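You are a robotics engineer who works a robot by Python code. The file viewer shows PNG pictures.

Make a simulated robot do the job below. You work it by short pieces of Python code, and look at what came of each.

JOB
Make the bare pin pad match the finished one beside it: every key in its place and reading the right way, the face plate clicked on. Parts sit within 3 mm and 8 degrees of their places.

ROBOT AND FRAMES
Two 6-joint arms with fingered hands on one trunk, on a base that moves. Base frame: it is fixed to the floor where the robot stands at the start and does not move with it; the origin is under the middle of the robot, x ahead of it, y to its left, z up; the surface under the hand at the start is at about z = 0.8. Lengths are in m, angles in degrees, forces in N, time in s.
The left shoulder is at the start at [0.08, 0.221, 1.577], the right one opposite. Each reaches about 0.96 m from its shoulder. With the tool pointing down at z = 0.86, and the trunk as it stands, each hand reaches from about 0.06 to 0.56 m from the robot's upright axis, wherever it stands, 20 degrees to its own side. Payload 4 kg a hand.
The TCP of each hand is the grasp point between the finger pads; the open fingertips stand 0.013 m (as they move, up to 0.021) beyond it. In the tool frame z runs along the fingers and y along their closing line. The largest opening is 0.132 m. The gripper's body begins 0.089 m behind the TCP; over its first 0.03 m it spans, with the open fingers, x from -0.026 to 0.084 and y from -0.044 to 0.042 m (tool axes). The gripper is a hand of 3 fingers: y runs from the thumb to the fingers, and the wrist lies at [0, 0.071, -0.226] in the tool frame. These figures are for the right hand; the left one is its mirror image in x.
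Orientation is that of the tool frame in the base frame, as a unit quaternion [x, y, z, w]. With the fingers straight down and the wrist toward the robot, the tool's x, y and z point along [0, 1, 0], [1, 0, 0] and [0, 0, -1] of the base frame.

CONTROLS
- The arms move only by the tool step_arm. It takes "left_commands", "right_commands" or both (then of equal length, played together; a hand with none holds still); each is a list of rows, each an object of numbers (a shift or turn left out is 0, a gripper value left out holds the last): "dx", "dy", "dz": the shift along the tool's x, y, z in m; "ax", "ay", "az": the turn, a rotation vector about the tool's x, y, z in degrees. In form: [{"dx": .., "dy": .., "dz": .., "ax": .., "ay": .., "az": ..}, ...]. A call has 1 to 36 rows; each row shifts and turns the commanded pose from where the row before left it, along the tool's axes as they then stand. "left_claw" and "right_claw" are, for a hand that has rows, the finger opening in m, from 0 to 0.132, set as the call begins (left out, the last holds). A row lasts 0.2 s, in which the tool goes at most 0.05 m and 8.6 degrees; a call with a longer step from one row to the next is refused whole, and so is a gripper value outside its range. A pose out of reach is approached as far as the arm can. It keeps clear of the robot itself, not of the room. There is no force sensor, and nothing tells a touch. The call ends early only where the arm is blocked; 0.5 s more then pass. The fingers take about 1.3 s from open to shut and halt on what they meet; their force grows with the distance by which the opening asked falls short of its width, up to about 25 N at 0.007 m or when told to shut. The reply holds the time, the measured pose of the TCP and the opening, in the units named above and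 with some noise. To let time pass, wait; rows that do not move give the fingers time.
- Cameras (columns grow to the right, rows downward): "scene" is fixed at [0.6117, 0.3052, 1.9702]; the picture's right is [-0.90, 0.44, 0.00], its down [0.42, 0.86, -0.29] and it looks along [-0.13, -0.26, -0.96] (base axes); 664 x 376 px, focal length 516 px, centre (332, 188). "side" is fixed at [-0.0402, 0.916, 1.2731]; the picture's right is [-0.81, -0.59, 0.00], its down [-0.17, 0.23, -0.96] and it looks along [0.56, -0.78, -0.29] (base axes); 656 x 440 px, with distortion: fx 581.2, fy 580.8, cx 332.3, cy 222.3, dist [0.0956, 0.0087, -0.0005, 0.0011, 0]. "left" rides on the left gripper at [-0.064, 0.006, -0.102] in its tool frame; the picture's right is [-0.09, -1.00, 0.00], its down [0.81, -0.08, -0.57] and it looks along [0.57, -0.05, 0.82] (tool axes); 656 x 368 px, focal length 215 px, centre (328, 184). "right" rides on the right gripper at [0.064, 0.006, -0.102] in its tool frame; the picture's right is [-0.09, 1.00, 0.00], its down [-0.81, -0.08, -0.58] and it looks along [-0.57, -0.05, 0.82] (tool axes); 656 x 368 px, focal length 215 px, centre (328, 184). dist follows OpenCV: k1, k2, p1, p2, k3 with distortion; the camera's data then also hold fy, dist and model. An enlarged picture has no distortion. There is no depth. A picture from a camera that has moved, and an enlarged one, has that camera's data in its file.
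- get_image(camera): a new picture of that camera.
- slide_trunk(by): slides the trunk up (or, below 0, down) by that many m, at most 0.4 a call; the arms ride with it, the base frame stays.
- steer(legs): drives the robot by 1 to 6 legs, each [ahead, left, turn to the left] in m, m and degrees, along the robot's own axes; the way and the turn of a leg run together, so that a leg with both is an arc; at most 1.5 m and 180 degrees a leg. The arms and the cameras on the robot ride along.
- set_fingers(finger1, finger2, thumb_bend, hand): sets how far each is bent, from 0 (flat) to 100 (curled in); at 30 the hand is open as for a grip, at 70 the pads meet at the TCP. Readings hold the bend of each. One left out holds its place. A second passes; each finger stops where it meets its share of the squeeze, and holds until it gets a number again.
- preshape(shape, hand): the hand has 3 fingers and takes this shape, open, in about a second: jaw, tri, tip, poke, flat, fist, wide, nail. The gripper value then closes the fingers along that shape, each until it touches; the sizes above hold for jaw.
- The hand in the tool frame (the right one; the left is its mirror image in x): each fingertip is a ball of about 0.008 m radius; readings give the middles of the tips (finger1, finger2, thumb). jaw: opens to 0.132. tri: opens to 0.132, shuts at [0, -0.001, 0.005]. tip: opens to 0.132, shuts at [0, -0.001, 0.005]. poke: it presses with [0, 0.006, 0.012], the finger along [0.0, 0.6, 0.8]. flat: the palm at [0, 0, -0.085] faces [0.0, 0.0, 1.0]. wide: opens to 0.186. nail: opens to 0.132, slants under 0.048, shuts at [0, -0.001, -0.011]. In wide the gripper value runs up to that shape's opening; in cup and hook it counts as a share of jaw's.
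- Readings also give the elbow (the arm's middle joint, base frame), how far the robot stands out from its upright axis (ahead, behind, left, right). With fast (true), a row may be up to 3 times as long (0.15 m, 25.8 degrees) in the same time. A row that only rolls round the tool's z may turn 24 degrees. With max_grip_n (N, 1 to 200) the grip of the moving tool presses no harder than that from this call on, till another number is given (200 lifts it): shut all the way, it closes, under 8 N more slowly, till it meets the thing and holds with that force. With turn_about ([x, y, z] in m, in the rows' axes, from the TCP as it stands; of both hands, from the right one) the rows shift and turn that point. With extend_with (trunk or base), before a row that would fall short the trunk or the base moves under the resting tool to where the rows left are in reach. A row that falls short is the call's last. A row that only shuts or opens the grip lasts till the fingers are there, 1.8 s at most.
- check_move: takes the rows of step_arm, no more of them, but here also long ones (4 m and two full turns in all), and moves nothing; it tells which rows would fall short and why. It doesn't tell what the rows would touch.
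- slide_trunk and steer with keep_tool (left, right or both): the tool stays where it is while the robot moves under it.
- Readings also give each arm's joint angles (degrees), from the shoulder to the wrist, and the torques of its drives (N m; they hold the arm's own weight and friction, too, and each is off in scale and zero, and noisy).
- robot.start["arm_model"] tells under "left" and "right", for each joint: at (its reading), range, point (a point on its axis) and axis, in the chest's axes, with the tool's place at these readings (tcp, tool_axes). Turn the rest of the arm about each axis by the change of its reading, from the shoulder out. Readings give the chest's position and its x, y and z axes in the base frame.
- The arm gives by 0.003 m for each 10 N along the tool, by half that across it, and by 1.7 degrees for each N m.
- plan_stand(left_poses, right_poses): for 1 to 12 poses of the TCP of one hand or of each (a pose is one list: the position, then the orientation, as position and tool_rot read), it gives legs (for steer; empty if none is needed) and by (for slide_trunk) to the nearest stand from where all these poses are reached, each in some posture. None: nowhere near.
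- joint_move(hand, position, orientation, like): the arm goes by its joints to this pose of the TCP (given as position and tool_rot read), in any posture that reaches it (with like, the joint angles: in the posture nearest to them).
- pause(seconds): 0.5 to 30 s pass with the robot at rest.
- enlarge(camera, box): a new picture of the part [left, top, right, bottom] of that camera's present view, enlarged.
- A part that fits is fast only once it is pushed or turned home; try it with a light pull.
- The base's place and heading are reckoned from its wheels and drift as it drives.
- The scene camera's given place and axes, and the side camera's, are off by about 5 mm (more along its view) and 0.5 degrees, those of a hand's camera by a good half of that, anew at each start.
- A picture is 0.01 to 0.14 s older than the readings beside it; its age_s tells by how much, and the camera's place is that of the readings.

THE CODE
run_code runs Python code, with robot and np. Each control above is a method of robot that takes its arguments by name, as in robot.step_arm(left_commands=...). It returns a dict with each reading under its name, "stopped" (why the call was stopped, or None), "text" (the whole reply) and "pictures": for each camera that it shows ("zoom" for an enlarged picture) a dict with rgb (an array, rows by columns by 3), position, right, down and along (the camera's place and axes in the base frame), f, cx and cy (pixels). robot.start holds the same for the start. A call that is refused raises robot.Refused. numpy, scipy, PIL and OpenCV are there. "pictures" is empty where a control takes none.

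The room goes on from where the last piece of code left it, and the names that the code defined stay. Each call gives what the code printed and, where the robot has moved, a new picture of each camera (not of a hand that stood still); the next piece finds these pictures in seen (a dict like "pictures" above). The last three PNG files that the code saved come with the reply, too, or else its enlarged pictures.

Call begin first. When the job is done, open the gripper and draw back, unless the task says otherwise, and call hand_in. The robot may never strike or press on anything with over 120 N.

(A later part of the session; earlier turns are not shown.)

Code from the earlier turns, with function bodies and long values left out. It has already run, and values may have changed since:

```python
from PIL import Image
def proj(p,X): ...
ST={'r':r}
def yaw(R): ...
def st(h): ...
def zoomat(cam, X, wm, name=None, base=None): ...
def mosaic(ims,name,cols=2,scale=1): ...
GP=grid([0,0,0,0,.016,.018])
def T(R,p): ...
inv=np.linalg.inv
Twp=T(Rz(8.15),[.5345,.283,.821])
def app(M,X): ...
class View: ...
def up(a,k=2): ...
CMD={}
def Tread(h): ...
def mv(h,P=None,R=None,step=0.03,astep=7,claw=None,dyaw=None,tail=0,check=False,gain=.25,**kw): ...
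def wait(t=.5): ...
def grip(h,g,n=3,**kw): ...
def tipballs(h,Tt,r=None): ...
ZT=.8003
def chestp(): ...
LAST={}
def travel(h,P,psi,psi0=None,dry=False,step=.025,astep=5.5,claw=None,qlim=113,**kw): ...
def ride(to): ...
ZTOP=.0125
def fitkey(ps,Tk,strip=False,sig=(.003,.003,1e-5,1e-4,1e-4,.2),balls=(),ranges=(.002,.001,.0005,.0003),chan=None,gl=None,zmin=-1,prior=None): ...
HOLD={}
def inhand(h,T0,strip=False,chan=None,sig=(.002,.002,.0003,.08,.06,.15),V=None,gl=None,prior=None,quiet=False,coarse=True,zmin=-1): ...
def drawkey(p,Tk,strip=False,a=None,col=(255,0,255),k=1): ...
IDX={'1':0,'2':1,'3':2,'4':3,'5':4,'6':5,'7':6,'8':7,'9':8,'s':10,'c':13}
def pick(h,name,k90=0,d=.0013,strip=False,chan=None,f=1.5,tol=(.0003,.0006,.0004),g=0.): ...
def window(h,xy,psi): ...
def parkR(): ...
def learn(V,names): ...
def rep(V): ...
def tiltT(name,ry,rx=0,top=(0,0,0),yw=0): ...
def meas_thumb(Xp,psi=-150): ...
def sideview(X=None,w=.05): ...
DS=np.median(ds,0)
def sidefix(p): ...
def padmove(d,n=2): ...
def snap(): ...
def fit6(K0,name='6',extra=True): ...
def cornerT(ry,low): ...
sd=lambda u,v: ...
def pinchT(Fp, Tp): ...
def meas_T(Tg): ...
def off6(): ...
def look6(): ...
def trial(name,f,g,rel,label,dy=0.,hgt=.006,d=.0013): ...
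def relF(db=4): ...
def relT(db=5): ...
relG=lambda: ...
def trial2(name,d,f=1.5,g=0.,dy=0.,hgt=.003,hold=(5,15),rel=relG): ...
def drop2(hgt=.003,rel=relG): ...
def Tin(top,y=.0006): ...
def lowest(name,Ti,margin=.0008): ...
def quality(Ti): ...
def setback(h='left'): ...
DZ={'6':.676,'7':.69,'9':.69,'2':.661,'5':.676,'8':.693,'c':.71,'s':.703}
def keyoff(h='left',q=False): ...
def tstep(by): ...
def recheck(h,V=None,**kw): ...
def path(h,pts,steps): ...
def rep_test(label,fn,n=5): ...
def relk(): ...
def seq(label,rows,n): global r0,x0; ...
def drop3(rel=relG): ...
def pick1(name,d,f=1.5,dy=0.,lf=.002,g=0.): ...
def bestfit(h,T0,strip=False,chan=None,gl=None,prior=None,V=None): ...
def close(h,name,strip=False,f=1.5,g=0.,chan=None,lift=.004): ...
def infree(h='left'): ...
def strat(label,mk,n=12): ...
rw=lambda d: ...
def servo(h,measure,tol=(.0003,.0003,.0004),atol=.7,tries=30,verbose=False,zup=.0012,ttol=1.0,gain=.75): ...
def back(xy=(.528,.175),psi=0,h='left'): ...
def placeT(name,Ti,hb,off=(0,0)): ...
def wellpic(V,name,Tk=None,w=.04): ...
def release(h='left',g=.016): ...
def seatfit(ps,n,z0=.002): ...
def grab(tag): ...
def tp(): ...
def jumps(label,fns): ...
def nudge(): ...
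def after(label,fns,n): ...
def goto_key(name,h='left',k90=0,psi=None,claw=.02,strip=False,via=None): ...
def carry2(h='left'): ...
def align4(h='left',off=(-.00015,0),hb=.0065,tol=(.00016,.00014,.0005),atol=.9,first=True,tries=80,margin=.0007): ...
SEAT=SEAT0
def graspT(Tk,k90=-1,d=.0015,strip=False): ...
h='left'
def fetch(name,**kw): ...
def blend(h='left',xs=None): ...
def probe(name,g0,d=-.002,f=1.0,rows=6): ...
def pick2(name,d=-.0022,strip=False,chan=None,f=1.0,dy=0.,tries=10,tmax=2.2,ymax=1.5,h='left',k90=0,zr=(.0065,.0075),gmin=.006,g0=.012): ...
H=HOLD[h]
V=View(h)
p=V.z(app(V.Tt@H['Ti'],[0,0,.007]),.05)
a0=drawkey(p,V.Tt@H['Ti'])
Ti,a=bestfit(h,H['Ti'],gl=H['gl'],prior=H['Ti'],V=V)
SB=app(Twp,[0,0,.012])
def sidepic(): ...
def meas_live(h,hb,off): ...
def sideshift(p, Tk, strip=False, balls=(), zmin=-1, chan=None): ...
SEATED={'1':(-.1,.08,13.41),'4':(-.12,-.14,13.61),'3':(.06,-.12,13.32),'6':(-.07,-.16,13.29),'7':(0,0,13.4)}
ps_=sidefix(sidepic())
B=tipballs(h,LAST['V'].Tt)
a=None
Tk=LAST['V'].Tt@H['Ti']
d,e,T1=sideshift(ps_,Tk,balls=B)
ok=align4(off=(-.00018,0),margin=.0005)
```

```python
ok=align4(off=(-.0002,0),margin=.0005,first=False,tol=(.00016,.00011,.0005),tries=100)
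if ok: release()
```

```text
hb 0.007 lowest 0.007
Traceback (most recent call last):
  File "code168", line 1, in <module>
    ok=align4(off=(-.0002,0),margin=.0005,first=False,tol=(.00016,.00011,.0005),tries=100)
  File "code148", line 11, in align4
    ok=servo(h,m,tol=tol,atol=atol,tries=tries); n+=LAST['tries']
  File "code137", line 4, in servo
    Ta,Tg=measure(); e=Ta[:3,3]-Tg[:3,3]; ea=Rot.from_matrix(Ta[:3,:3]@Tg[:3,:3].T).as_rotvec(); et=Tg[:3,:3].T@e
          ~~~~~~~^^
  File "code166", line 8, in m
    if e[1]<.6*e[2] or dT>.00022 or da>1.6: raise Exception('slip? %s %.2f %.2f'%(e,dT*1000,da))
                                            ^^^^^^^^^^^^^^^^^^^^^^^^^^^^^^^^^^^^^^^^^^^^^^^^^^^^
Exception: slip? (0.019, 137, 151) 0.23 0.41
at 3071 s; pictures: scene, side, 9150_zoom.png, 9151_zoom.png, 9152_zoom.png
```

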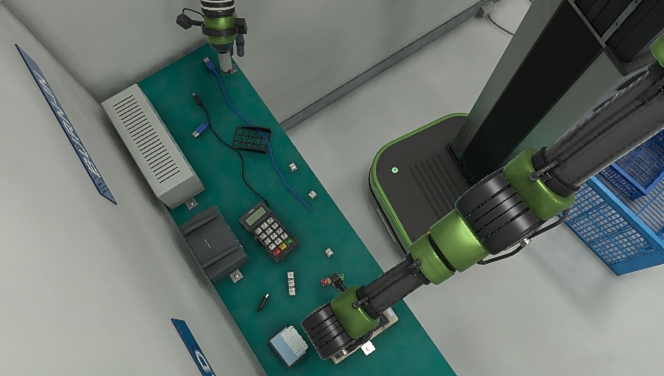

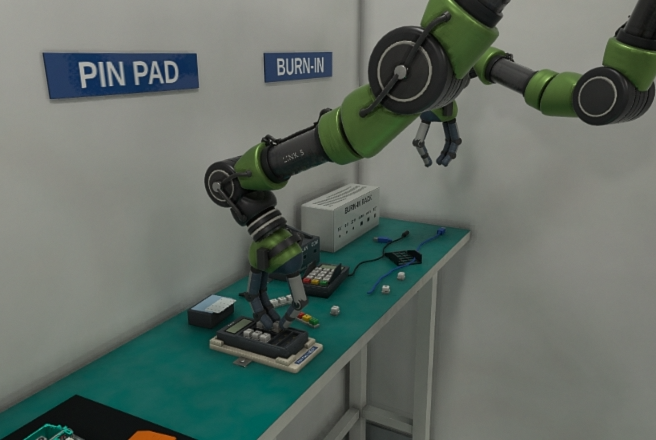

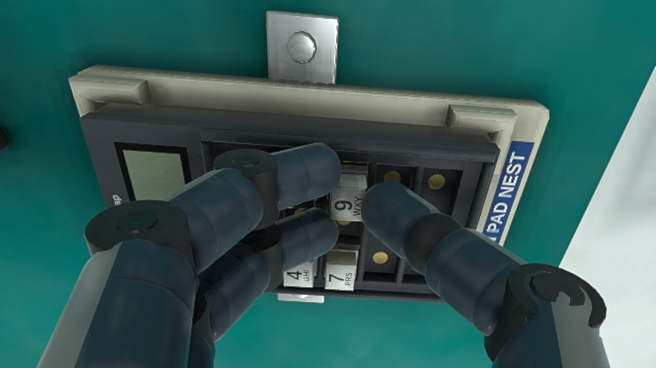

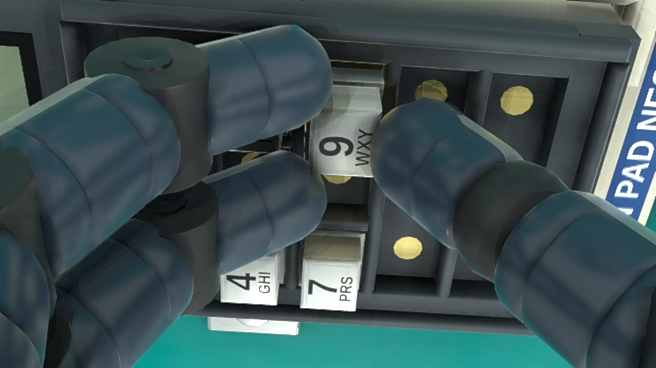

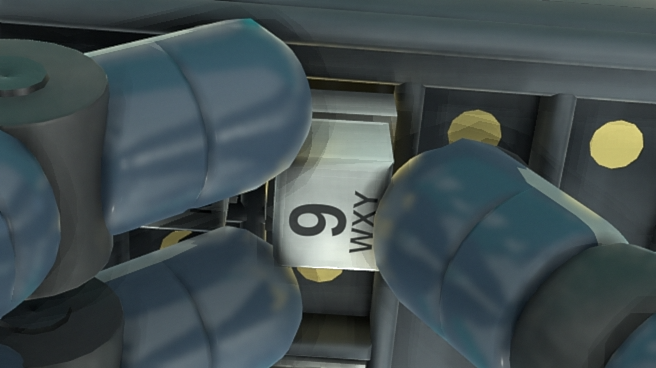

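```python
H=HOLD[h]; print('was',np.round(app(H['Ti'],[0,0,.0123])*1000,2),np.round(H['Ti'][:3,3]*1000,2),quality(H['Ti']),'now',np.round(app(LAST['Ti'],[0,0,.0123])*1000,2),ST['r']['left_fingertips'],ST['r']['left_finger_gap'])
keyoff(); mv(h,CMD[h][:3,3]+[0,0,.002],step=.002,gain=0,tail=1); wait(); ims=[]
for i in range(2):
    Ti,a=inhand(h,H['Ti'],gl=H['gl'],prior=H['Ti'],coarse=False,sig=(.001,.001,.0001,.03,.03,.1)); 
Image.fromarray(up(a,2)).save('z0.png'); V=LAST['V']; Image.fromarray(drawkey(LAST['p'],V.Tt@H['Ti'],k=2)).save('z1.png')
```

```text
was [-0.13  0.43  6.62] [-0.59  0.44 18.91] (np.float64(1.0129528634458624), np.float64(2.1581040592026453)) now [-0.12  0.2   6.62] [[-0.0114, 0.0108, 0.0054], [0.0123, 0.011, 0.0044], [0.0, -0.0126, 0.0037]] 0.0078
key off well [0.38 0.38 6.28] yaw -0.9 tilt [-3.   3.4] | top in hand [0.07 0.19 6.87] (0.014, 210, 223) (2, 10) 0.128 chest 1.5462 gap 0.0078
in hand: top [-0.14  0.3   6.63] bot [-0.59  0.85 18.91] yaw 0.4 tilt [ 2.1 -2.5] (0.011, 216, 226) gap 0.0077
in hand: top [-0.14  0.3   6.63] bot [-0.59  0.85 18.91] yaw 0.4 tilt [ 2.1 -2.5] (0.011, 216, 226) gap 0.0077
at 3073 s; pictures: scene, side, z0.png, z1.png
```

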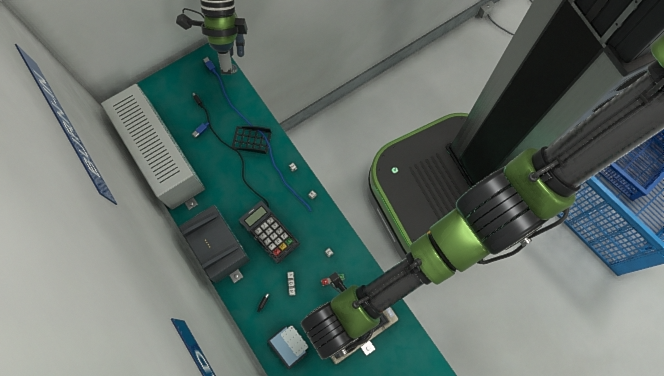

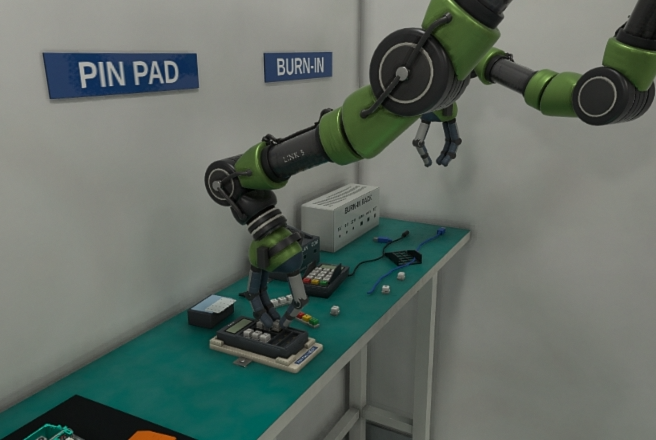

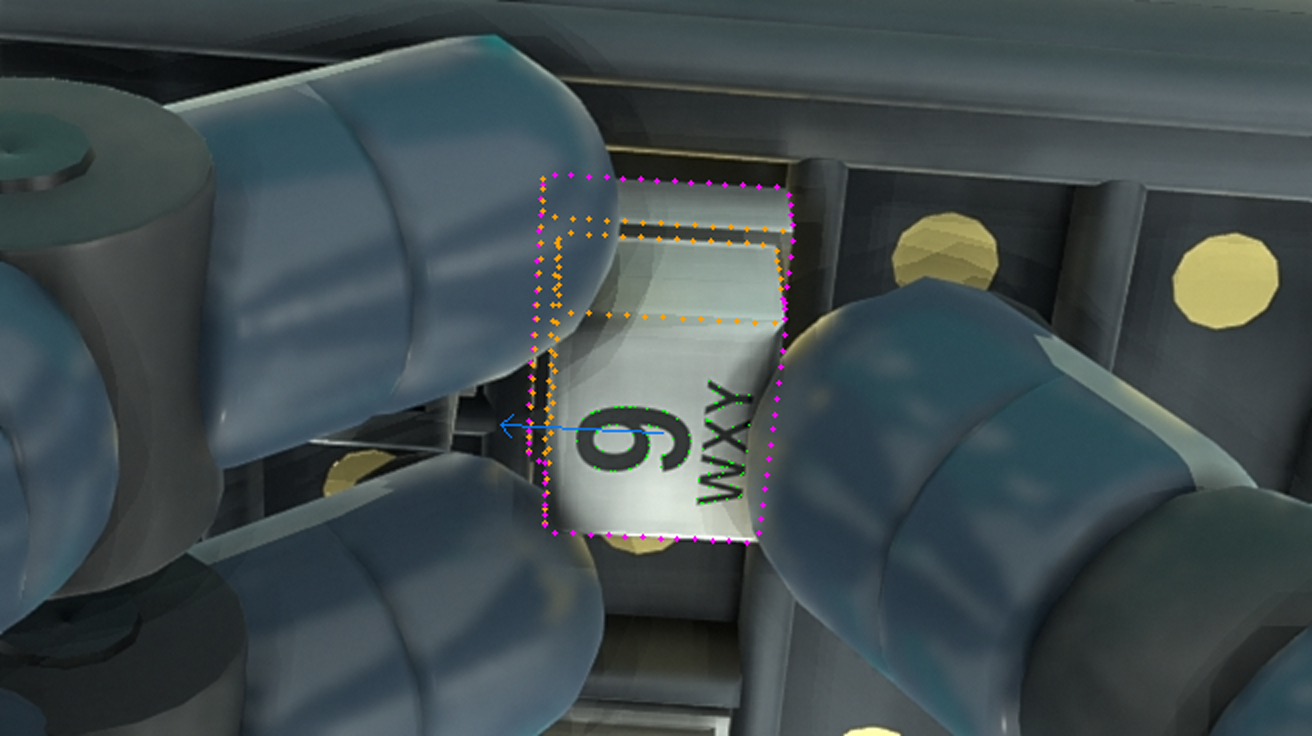

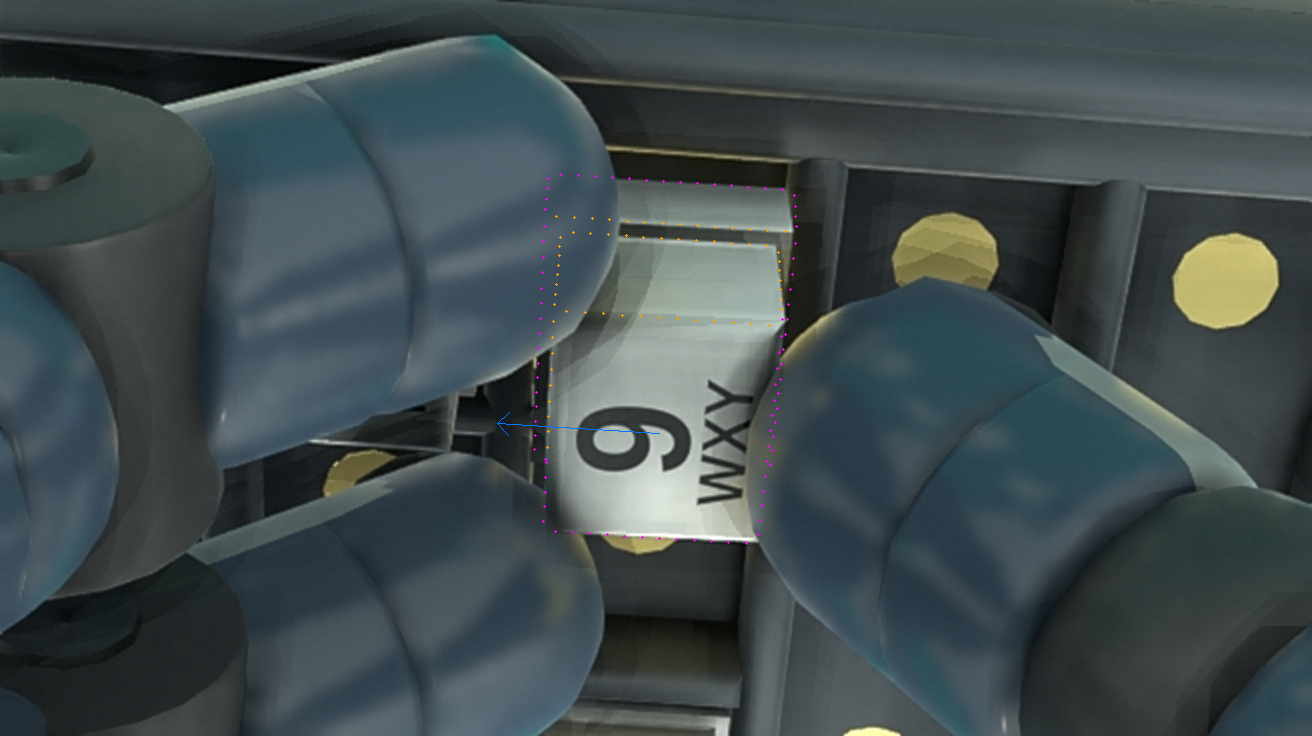

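```python
H['Ti']=Ti
ok=align4(off=(-.00015,0),margin=.0011,first=False,tol=(.00016,.00013,.0006),tries=100)
if ok: release()
```

```text
hb 0.0078 lowest 0.0078
True 30 (2, 10) 0.123 key off its well [-0.15  0.04  7.64] yaw -0.4 tilt [-2.5  2.5] (0.011, 141, 145)
True 30 (2, 10) 0.123 key off its well [-0.17 -0.    7.64] yaw -0.1 tilt [-2.5  2.5] (0.011, 141, 145)
9 rel. to seat: top [-0.14 -0.37  1.5 ] yaw 0.0 tilt [-0.1 -0.1] (0.011, 171, 172)
at 3111 s; pictures: scene, left, side, z0.png, z1.png, m.png
```

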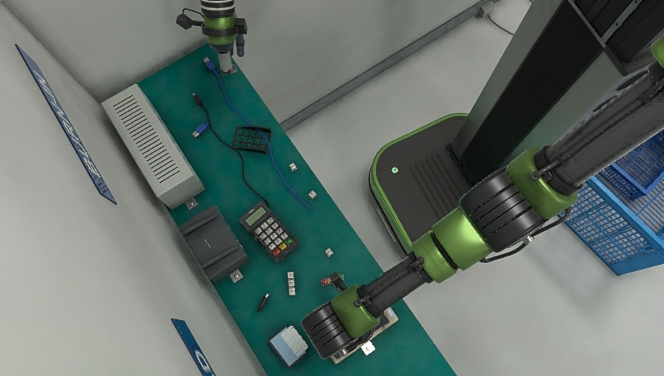

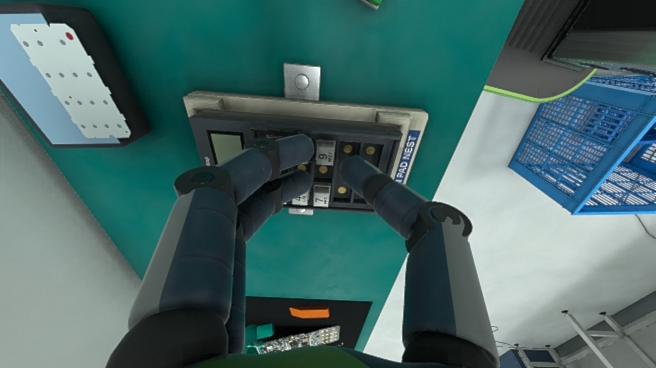

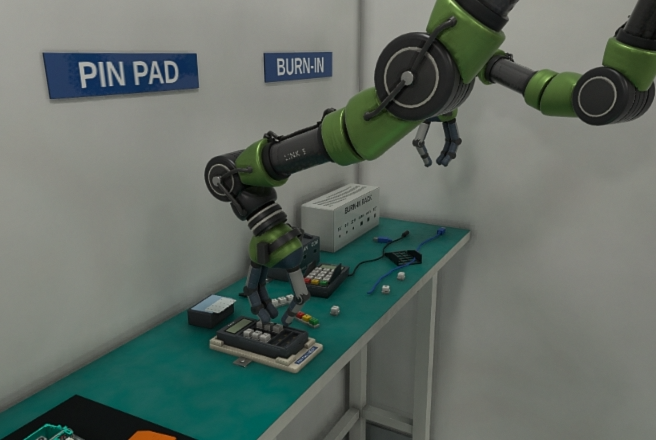

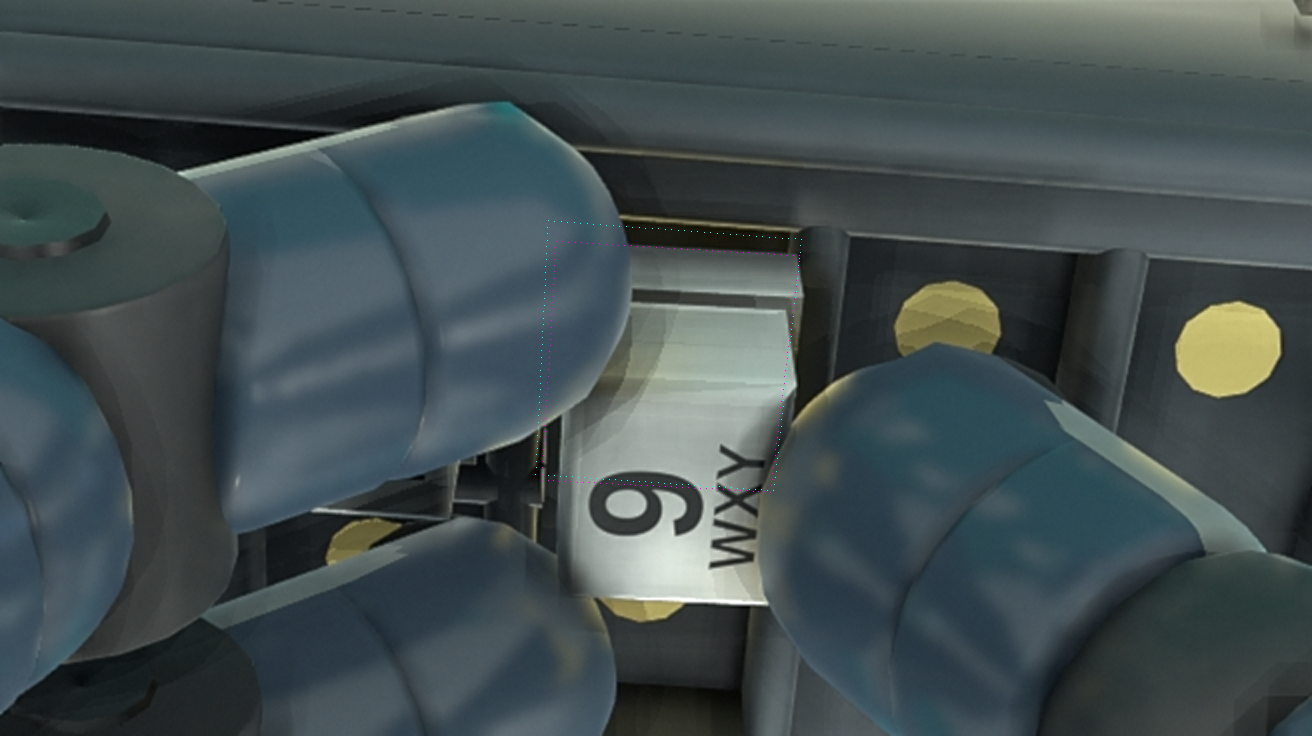

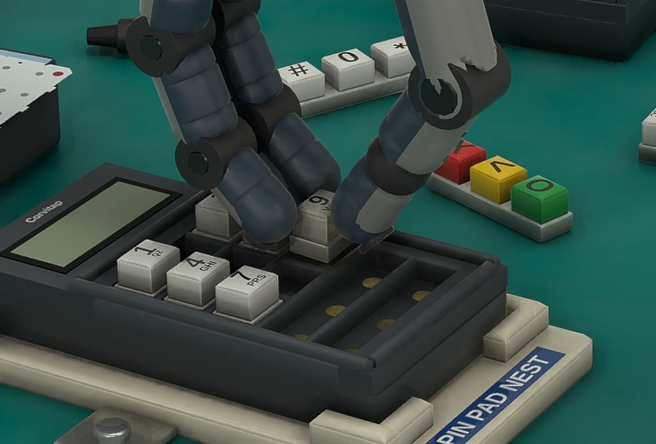

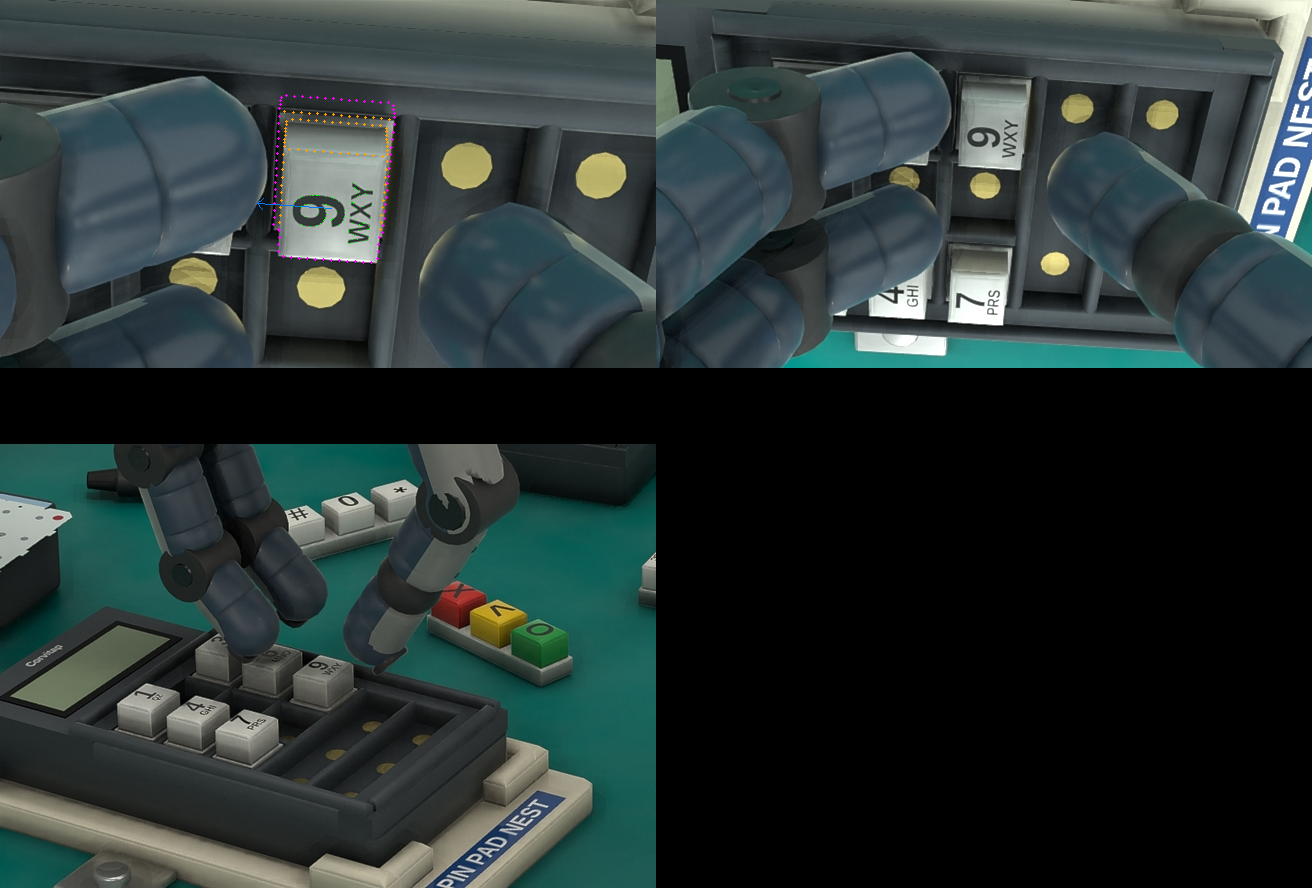

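```python
def learn2(names):
    global SEAT
    grip(h,.075,6); wait(); V=View(h); S0=SEAT; SEAT=.01338-ZTOP; learn(V,names); SEAT=S0; V=View(h); print(V.n,V.err); a=V.z(Twp[:3,3],.14)['rgb']; grip(h,.02,5); return a
a=learn2('9'); Image.fromarray(a).save('z0.png')
ride(chestp()[2]+.012); travel(h,[.535,.2,.878],-60)
goto_key('2'); st(h); fetch('2')
```

```text
(9, 11) 0.096
window (0.5, 0.8) 0.715
2 [528.16 115.23 800.3 ] yaw -166.3 tilt [-0.  0.] (0.028, 197, 197)
left [0.5304 0.1162 0.8345] yaw -166.19 z [ 0.0009  0.0044 -1.    ] gap 0.0203 q [-17.8, 5.7, 0.0, 70.2, -29.2, -44.0, -133.0] chest [0.0046, -0.0008, 1.5495] t 3127.7
pre [-0.2   1.19  7.08] held [0.13 0.74 6.95] yaw -0.0 tilt [-0.2 -0.8] (0.011, 241, 249) gap 0.0079 y [ 12.   12.4 -12.7] z [4.9 5.3 4.5]
True
top [-0.05  0.76  6.63] yaw 0.1 [-0.4 -0.8] (0.006, 241, 249) 0.0079 3165.7
top now [0.04 0.75 6.79]
key off well [-1.67 -0.33 15.49] yaw -0.1 tilt [-1.1 -0.6] | top in hand [-0.03  0.76  7.16] (0.011, 216, 257) (7, 11) 0.124 chest 1.5243 gap 0.007
at 3180 s; pictures: scene, right, left, side, z0.png, m1.png
```

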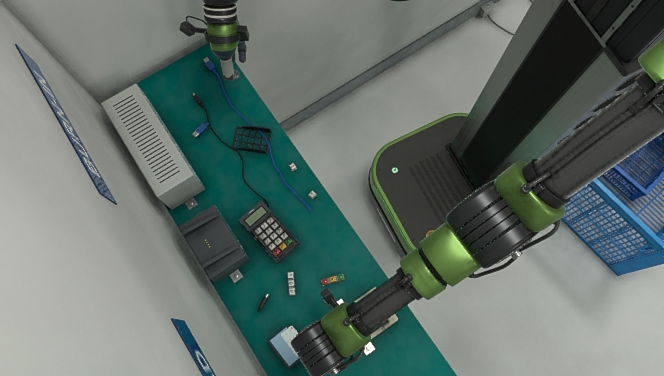

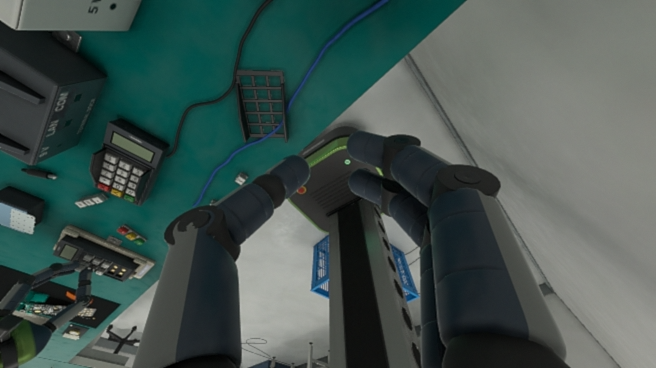

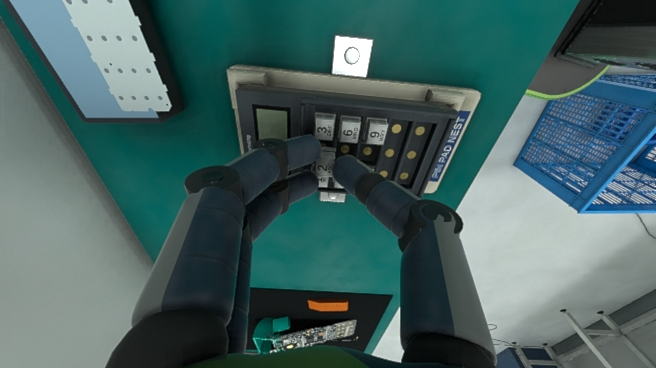

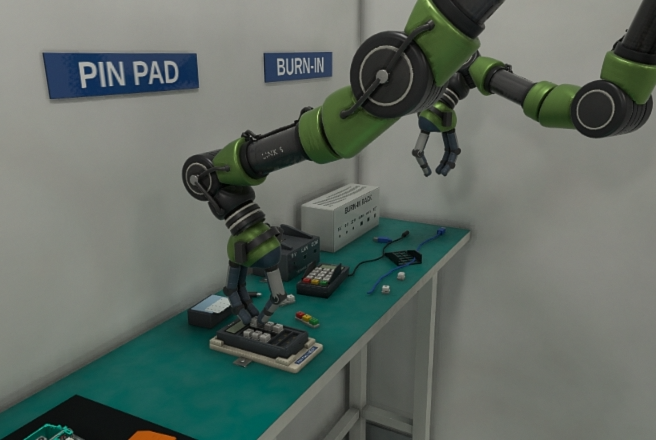

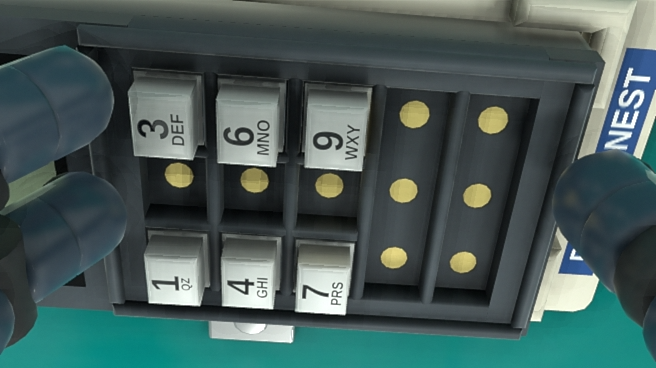

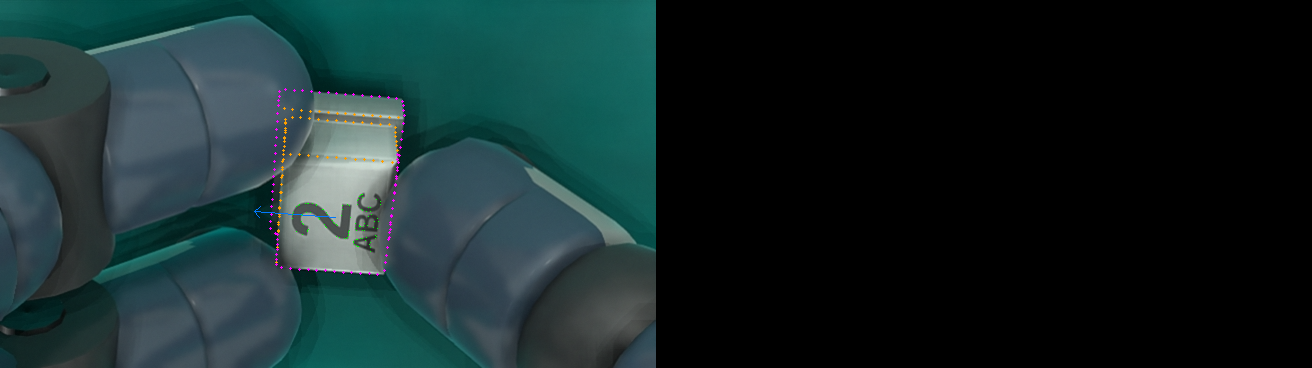

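```python
H=HOLD[h]; mv(h,CMD[h][:3,3]+[0,0,.003],step=.003,gain=0,tail=1); wait()
try: meas_live(h,.0175,(0,0))()
except Exception as ex: print(ex)
print(np.round(app(H['Ti'],[0,0,.0123])*1000,2),np.round(app(LAST['Ti'],[0,0,.0123])*1000,2),quality(LAST['Ti']),LAST['e'],ST['r']['left_fingertips'])
Image.fromarray(drawkey(LAST['p'],LAST['V'].Tt@H['Ti'],k=2)).save('z1.png')
```

```text
slip? (0.009, 154, 159) 0.28 0.03
[0.04 0.75 6.79] [-0.24  0.78  6.79] (np.float64(-0.06273148005758707), np.float64(0.8266592457131108)) (0.009, 154, 159) [[-0.0126, 0.012, 0.0049], [0.0111, 0.0124, 0.0053], [0.0004, -0.0127, 0.0045]]
at 3181 s; pictures: scene, side, z1.png
```

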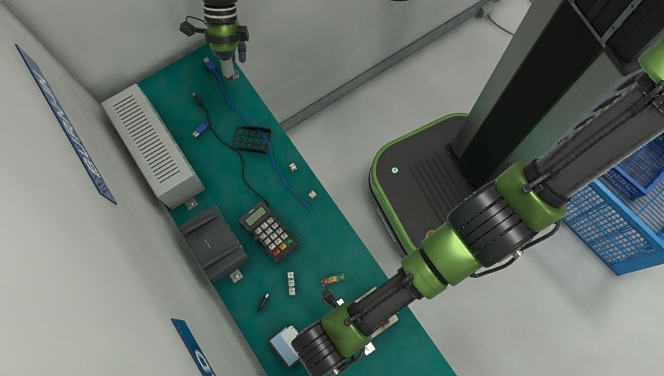

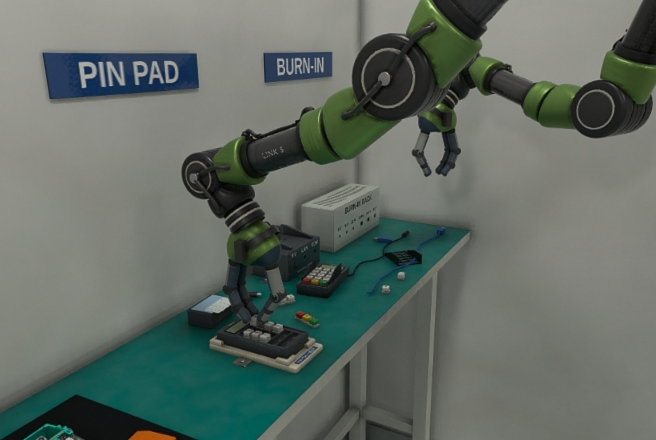

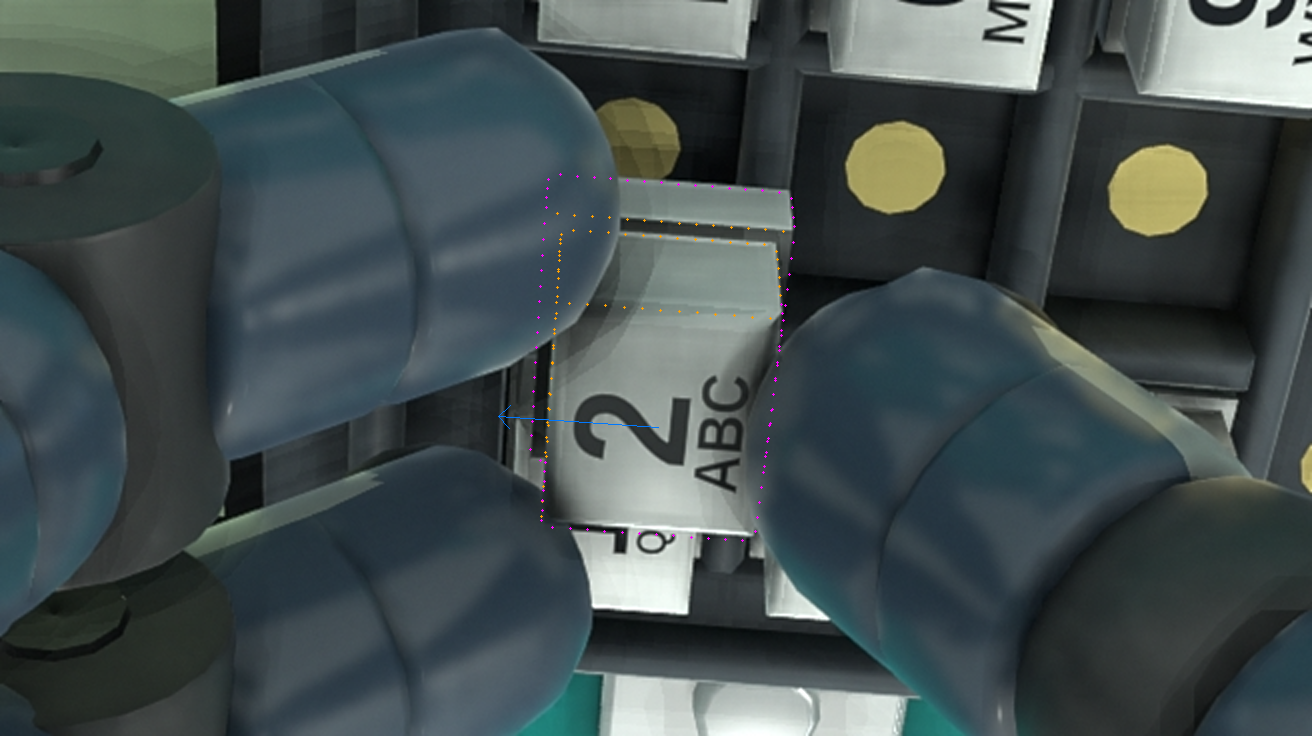

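```python
def carry2(h='left'):
    H=HOLD[h]; G=placeT(H['name'],H['Ti'],.025); z=G[2,3]; cz=z+DZ[H['name']]+.003
    by=max(cz-chestp()[2],z-CMD[h][2,3]); ride(chestp()[2]+by); ex=chestp()[2]-cz; G[2,3]+=ex
    ps=yaw(CMD[h][:3,:3]); pg=yaw(G[:3,:3])
    if abs(ps-pg)>65: travel(h,G[:3,3]+[0,0,.003],pg+60*np.sign(ps-pg),step=.012,astep=3.5)
    travel(h,G[:3,3],pg,step=.012,astep=3.5); wait(); CMD[h]=Tread(h)
    zb=(inv(Twp)@View(h).Tt@H['Ti'])[2,3]; ride(chestp()[2]+.0195-zb); wait()
ride(chestp()[2]+.012); print(window(h,(.528,.112),-45),chestp()[2]-CMD[h][2,3])
back((.528,.112),-45); st(h); fetch('2')
```

```text
(0.66, 0.71) 0.6645088
(0.66, 0.71)
2 [528.74 112.33 800.3 ] yaw -46.8 tilt [-0. -0.] (0.026, 249, 250)
left [0.5285 0.1123 0.8209] yaw -44.72 z [-0.0015  0.0037 -1.    ] gap 0.0192 q [-17.7, 28.2, 0.0, 42.7, -17.9, -106.9, -26.5] chest [0.0049, -0.0017, 1.5083] t 3192.7
pre [-0.08  1.1   7.03] held [0.26 0.49 6.93] yaw -0.1 tilt [-0. -4.] (0.009, 209, 212) gap 0.0073 y [ 10.9  11.8 -12. ] z [5.4 5.1 3.7]
2 [530.19 113.28 800.3 ] yaw -46.9 tilt [-0.  0.] (0.027, 224, 235)
pre [0.15 1.15 6.88] held [-0.15  1.21  6.94] yaw 4.6 tilt [-1.6  2.1] (0.012, 230, 234) gap 0.0057 y [ 12.3  11.3 -11.8] z [4.8 4.9 3.8]
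2 [529.65 112.97 800.3 ] yaw -45.8 tilt [-0. -0.] (0.032, 209, 234)
pre [-0.33  0.94  6.78] held [-0.18  0.22  6.7 ] yaw -1.5 tilt [-1.2 -1.6] (0.009, 227, 229) gap 0.006 y [ 11.2  10.9 -12.7] z [6.  5.2 3.8]
2 [530.15 112.86 800.3 ] yaw -48.3 tilt [-0. -0.] (0.039, 247, 247)
pre [-0.1   0.87  6.82] held [-0.02  0.31  6.88] yaw -0.5 tilt [0.3 0.2] (0.007, 229, 236) gap 0.006 y [ 11.1  11.6 -13. ] z [5.9 5.7 5.2]
2 [529.09 112.41 800.3 ] yaw -48.5 tilt [-0. -0.] (0.046, 237, 238)
pre [-0.17  1.07  6.82] held [-0.25  2.09  6.9 ] yaw -1.8 tilt [-0.8  2.7] (0.008, 213, 215) gap 0.007 y [ 12.4  13.2 -10.9] z [5.4 5.6 4.4]
2 [529.91 113.12 800.3 ] yaw -51.7 tilt [-0.  0.] (0.023, 218, 219)
pre [-0.17  1.15  6.95] held [0.16 0.01 6.79] yaw -1.3 tilt [-0.6 -2.5] (0.012, 231, 235) gap 0.0075 y [ 11.3  11.3 -13.1] z [4.7 4.7 4.2]
2 [528.83 113.46 800.3 ] yaw -50.4 tilt [-0. -0.] (0.047, 230, 234)
pre [0.2  1.28 7.2 ] held [0.47 0.92 7.28] yaw -0.0 tilt [2.3 0.4] (0.01, 220, 243) gap 0.006 y [ 11.5  12.1 -12.9] z [4.  6.4 3.9]
2 [529.18 112.38 800.3 ] yaw -50.0 tilt [-0.  0.] (0.041, 212, 234)
pre [0.15 1.17 7.  ] held [-0.43  0.94  7.06] yaw 2.5 tilt [-1.6 -1.1] (0.008, 214, 231) gap 0.0069 y [ 11.9  10.9 -12. ] z [4.9 5.1 3.2]
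2 [528.8  112.49 800.3 ] yaw -49.4 tilt [-0. -0.] (0.039, 207, 207)
pre [-0.1   0.93  6.72] held [0.   0.83 6.63] yaw 0.0 tilt [-0.4 -0.8] (0.01, 222, 227) gap 0.0076 y [ 11.5  12.3 -12.1] z [4.2 4.9 4.3]
True
top [-0.12  0.83  6.43] yaw 0.2 [-0.6 -0.6] (0.007, 218, 224) 0.0076 3336.8
top now [-0.06  0.83  6.52]
key off well [ 0.42  1.71 19.21] yaw -0.3 tilt [-0.7 -0.1] | top in hand [0.   0.85 6.67] (0.009, 193, 219) (8, 11) 0.147 chest 1.5257 gap 0.0076
at 3344 s; pictures: scene, side, m1.png
```

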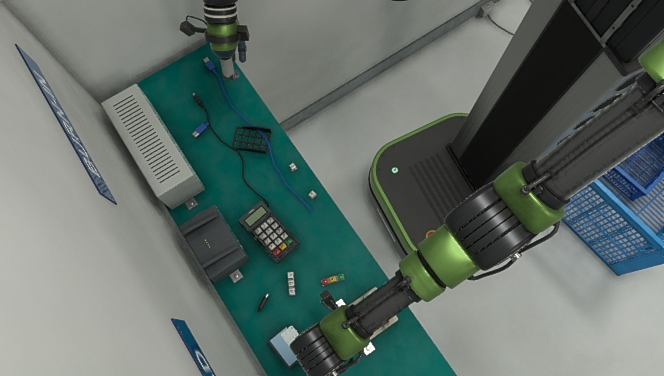

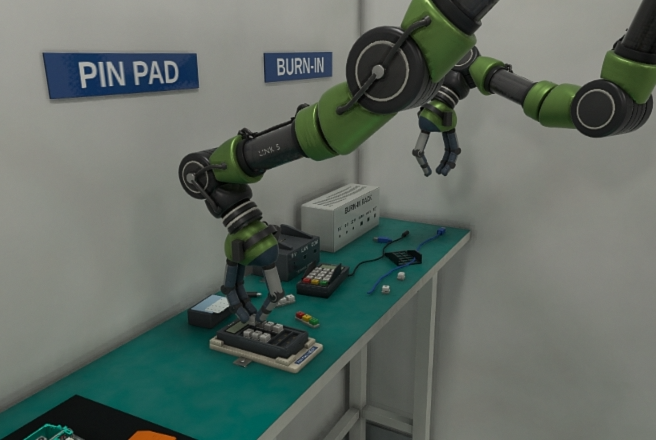

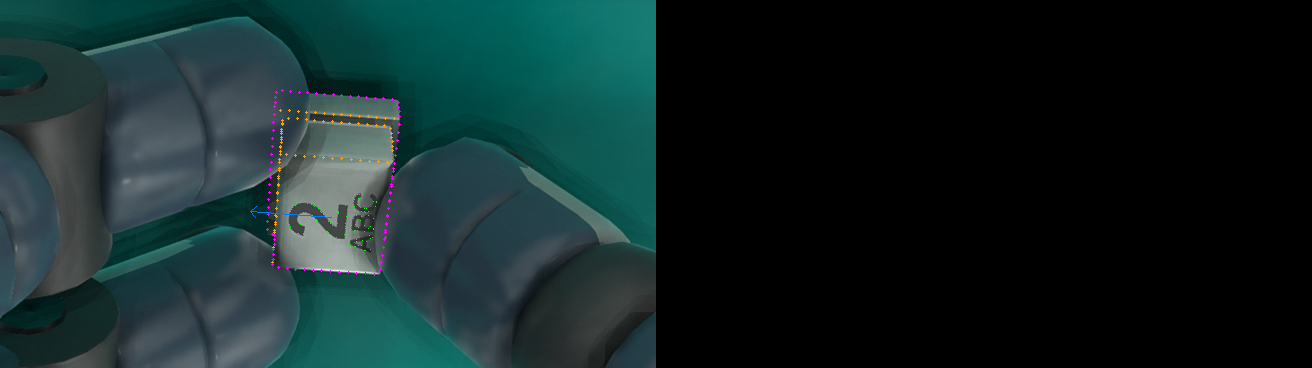

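```python
ok=align4(off=(-.00016,0),margin=.0010,tol=(.00015,.00013,.0006),tries=120)
if ok: release()
```

```text
hb 0.0083 lowest 0.0083
True 39 (6, 10) 0.149 key off its well [-0.11  0.1   8.07] yaw 0.3 tilt [-1.1 -0.4] (0.009, 139, 139)
True 39 (6, 10) 0.149 key off its well [-0.09  0.07  8.07] yaw 0.4 tilt [-1.1 -0.4] (0.009, 139, 139)
2 rel. to seat: top [ 0.12 -0.52  1.51] yaw -0.3 tilt [0.2 0.1] (0.011, 171, 172)
at 3397 s; pictures: scene, right, left, side, z0.png, z1.png, m.png
```

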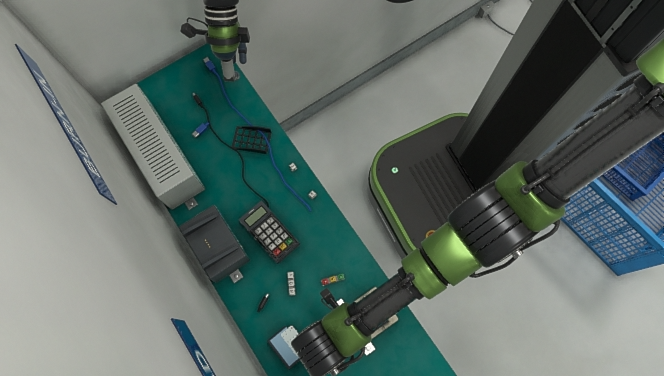

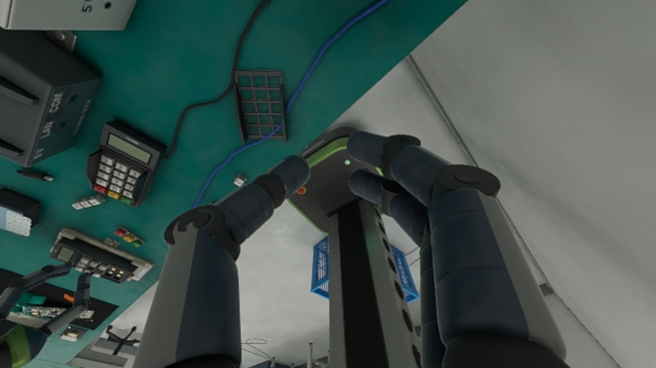

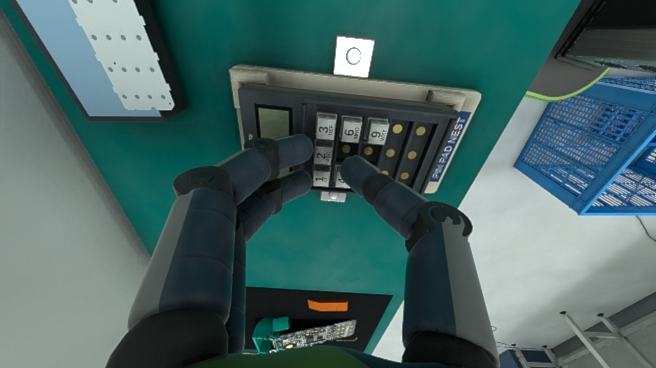

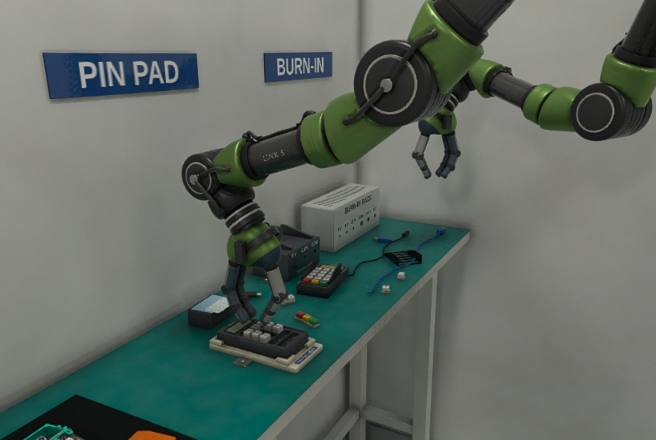

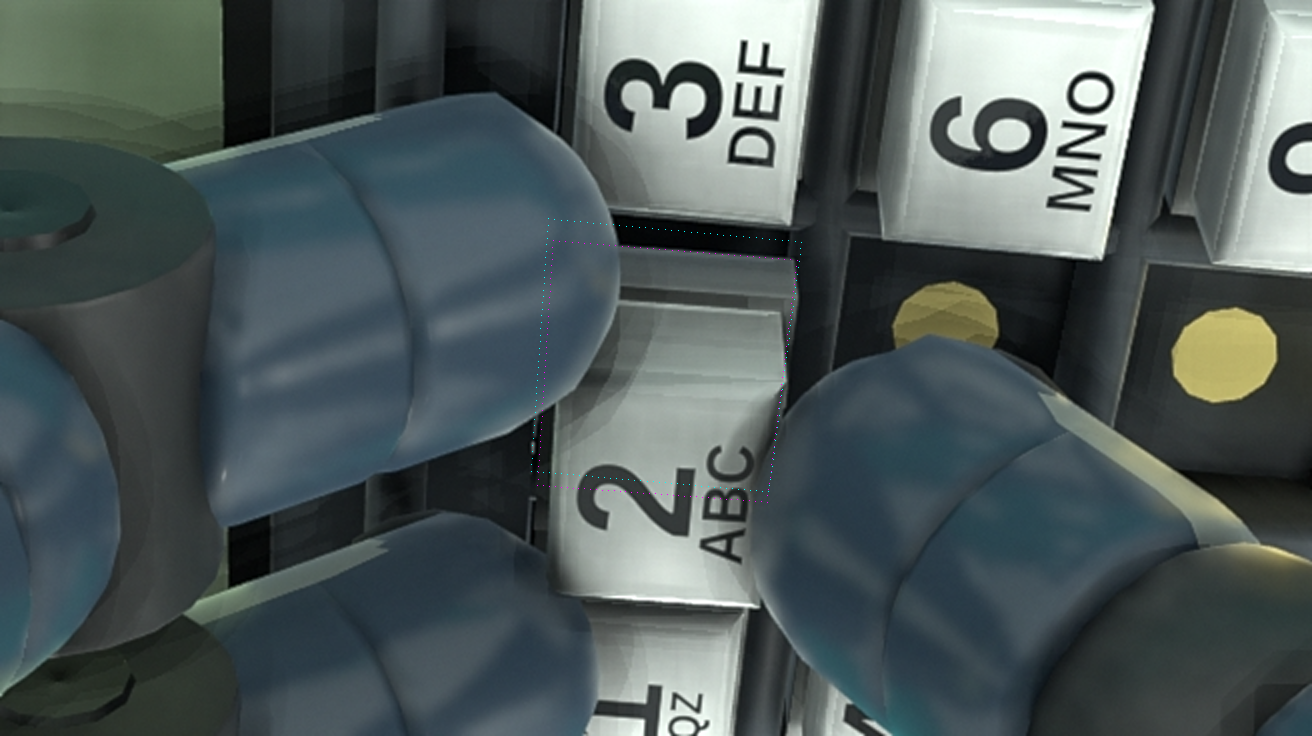

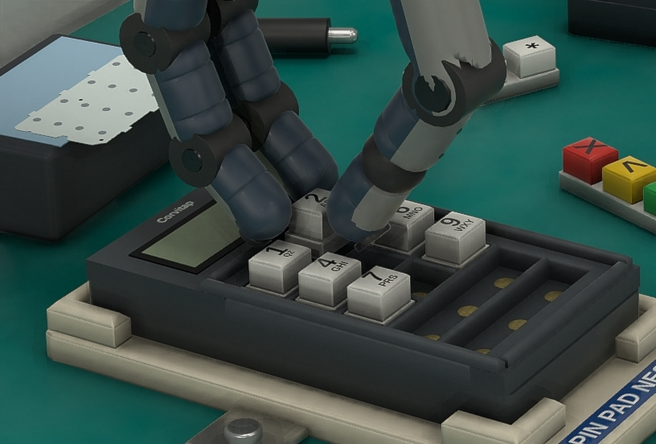

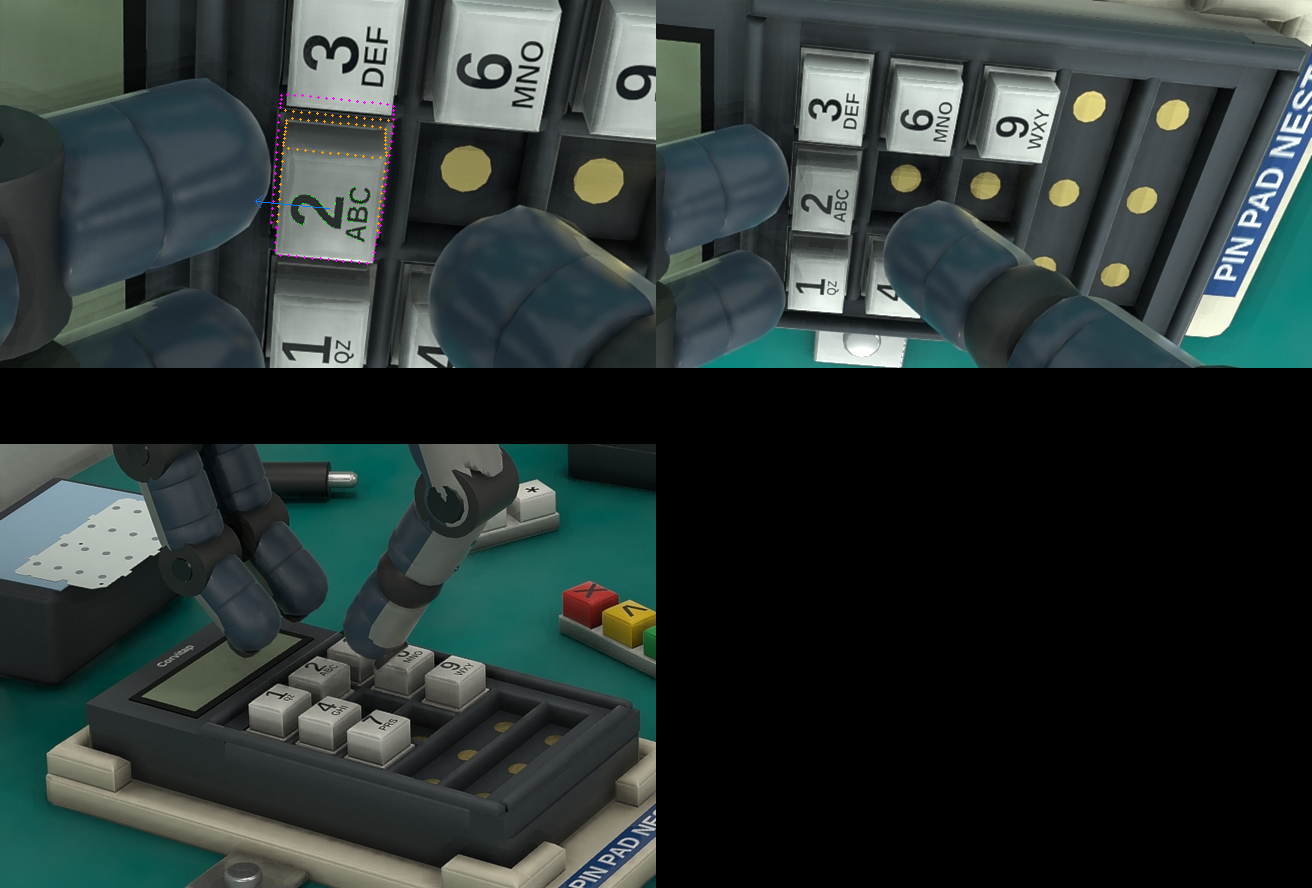

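```python
a=learn2('2'); ride(chestp()[2]+.015); travel(h,[.535,.2,.88],-60)
goto_key('5'); st(h); a=pick(h,'5',d=.0015,f=2,tol=(.0005,.0006,.0006)); ride(chestp()[2]+.05); st(h)
w=window(h,(.528,.112),-45); travel(h,[.528,.112,chestp()[2]-.685],-45); wait(); Ti,b=recheck(h); HOLD[h]['Ti']=Ti
ride(chestp()[2]+ZT+Ti[2,3]+.004-CMD[h][2,3]); wait(); setback(h); mosaic([a,b],'m.png')
```

```text
(7, 16) 0.136
window (0.5, 0.74) 0.705
5 [ 514.57 -106.92  800.3 ] yaw -169.2 tilt [-0.  0.] (0.023, 183, 197)
left [ 0.5136 -0.1067  0.8338] yaw -169.86 z [-0.0041 -0.0018 -1.    ] gap 0.0231 q [-43.0, 24.0, 0.0, 46.3, -40.9, -51.5, -105.9] chest [0.0039, -0.0014, 1.5389] t 3414.6
pre [0.36 0.85 3.06] held [0.06 1.98 3.02] yaw 6.2 tilt [-0.2  2.7] (0.008, 203, 205) gap 0.005 y [ 11.9  12.3 -10.8] z [5.1 5.5 4.2]
left [ 0.5134 -0.1063  0.8681] yaw -168.97 z [ 0.0056  0.0005 -1.    ] gap 0.005 q [-43.3, 25.8, 0.0, 40.6, -44.0, -49.3, -101.2] chest [0.0048, -0.0029, 1.5864] t 3423.1
in hand: top [0.11 2.06 3.04] yaw 7.0 tilt 3.1 [-0.2  3.1] (0.021, 202, 205) gap 0.005
5 [528.67 109.44 800.3 ] yaw -38.0 tilt [ 0. -0.] (0.038, 238, 238)
at 3435 s; pictures: scene, right, left, side, m.png
```

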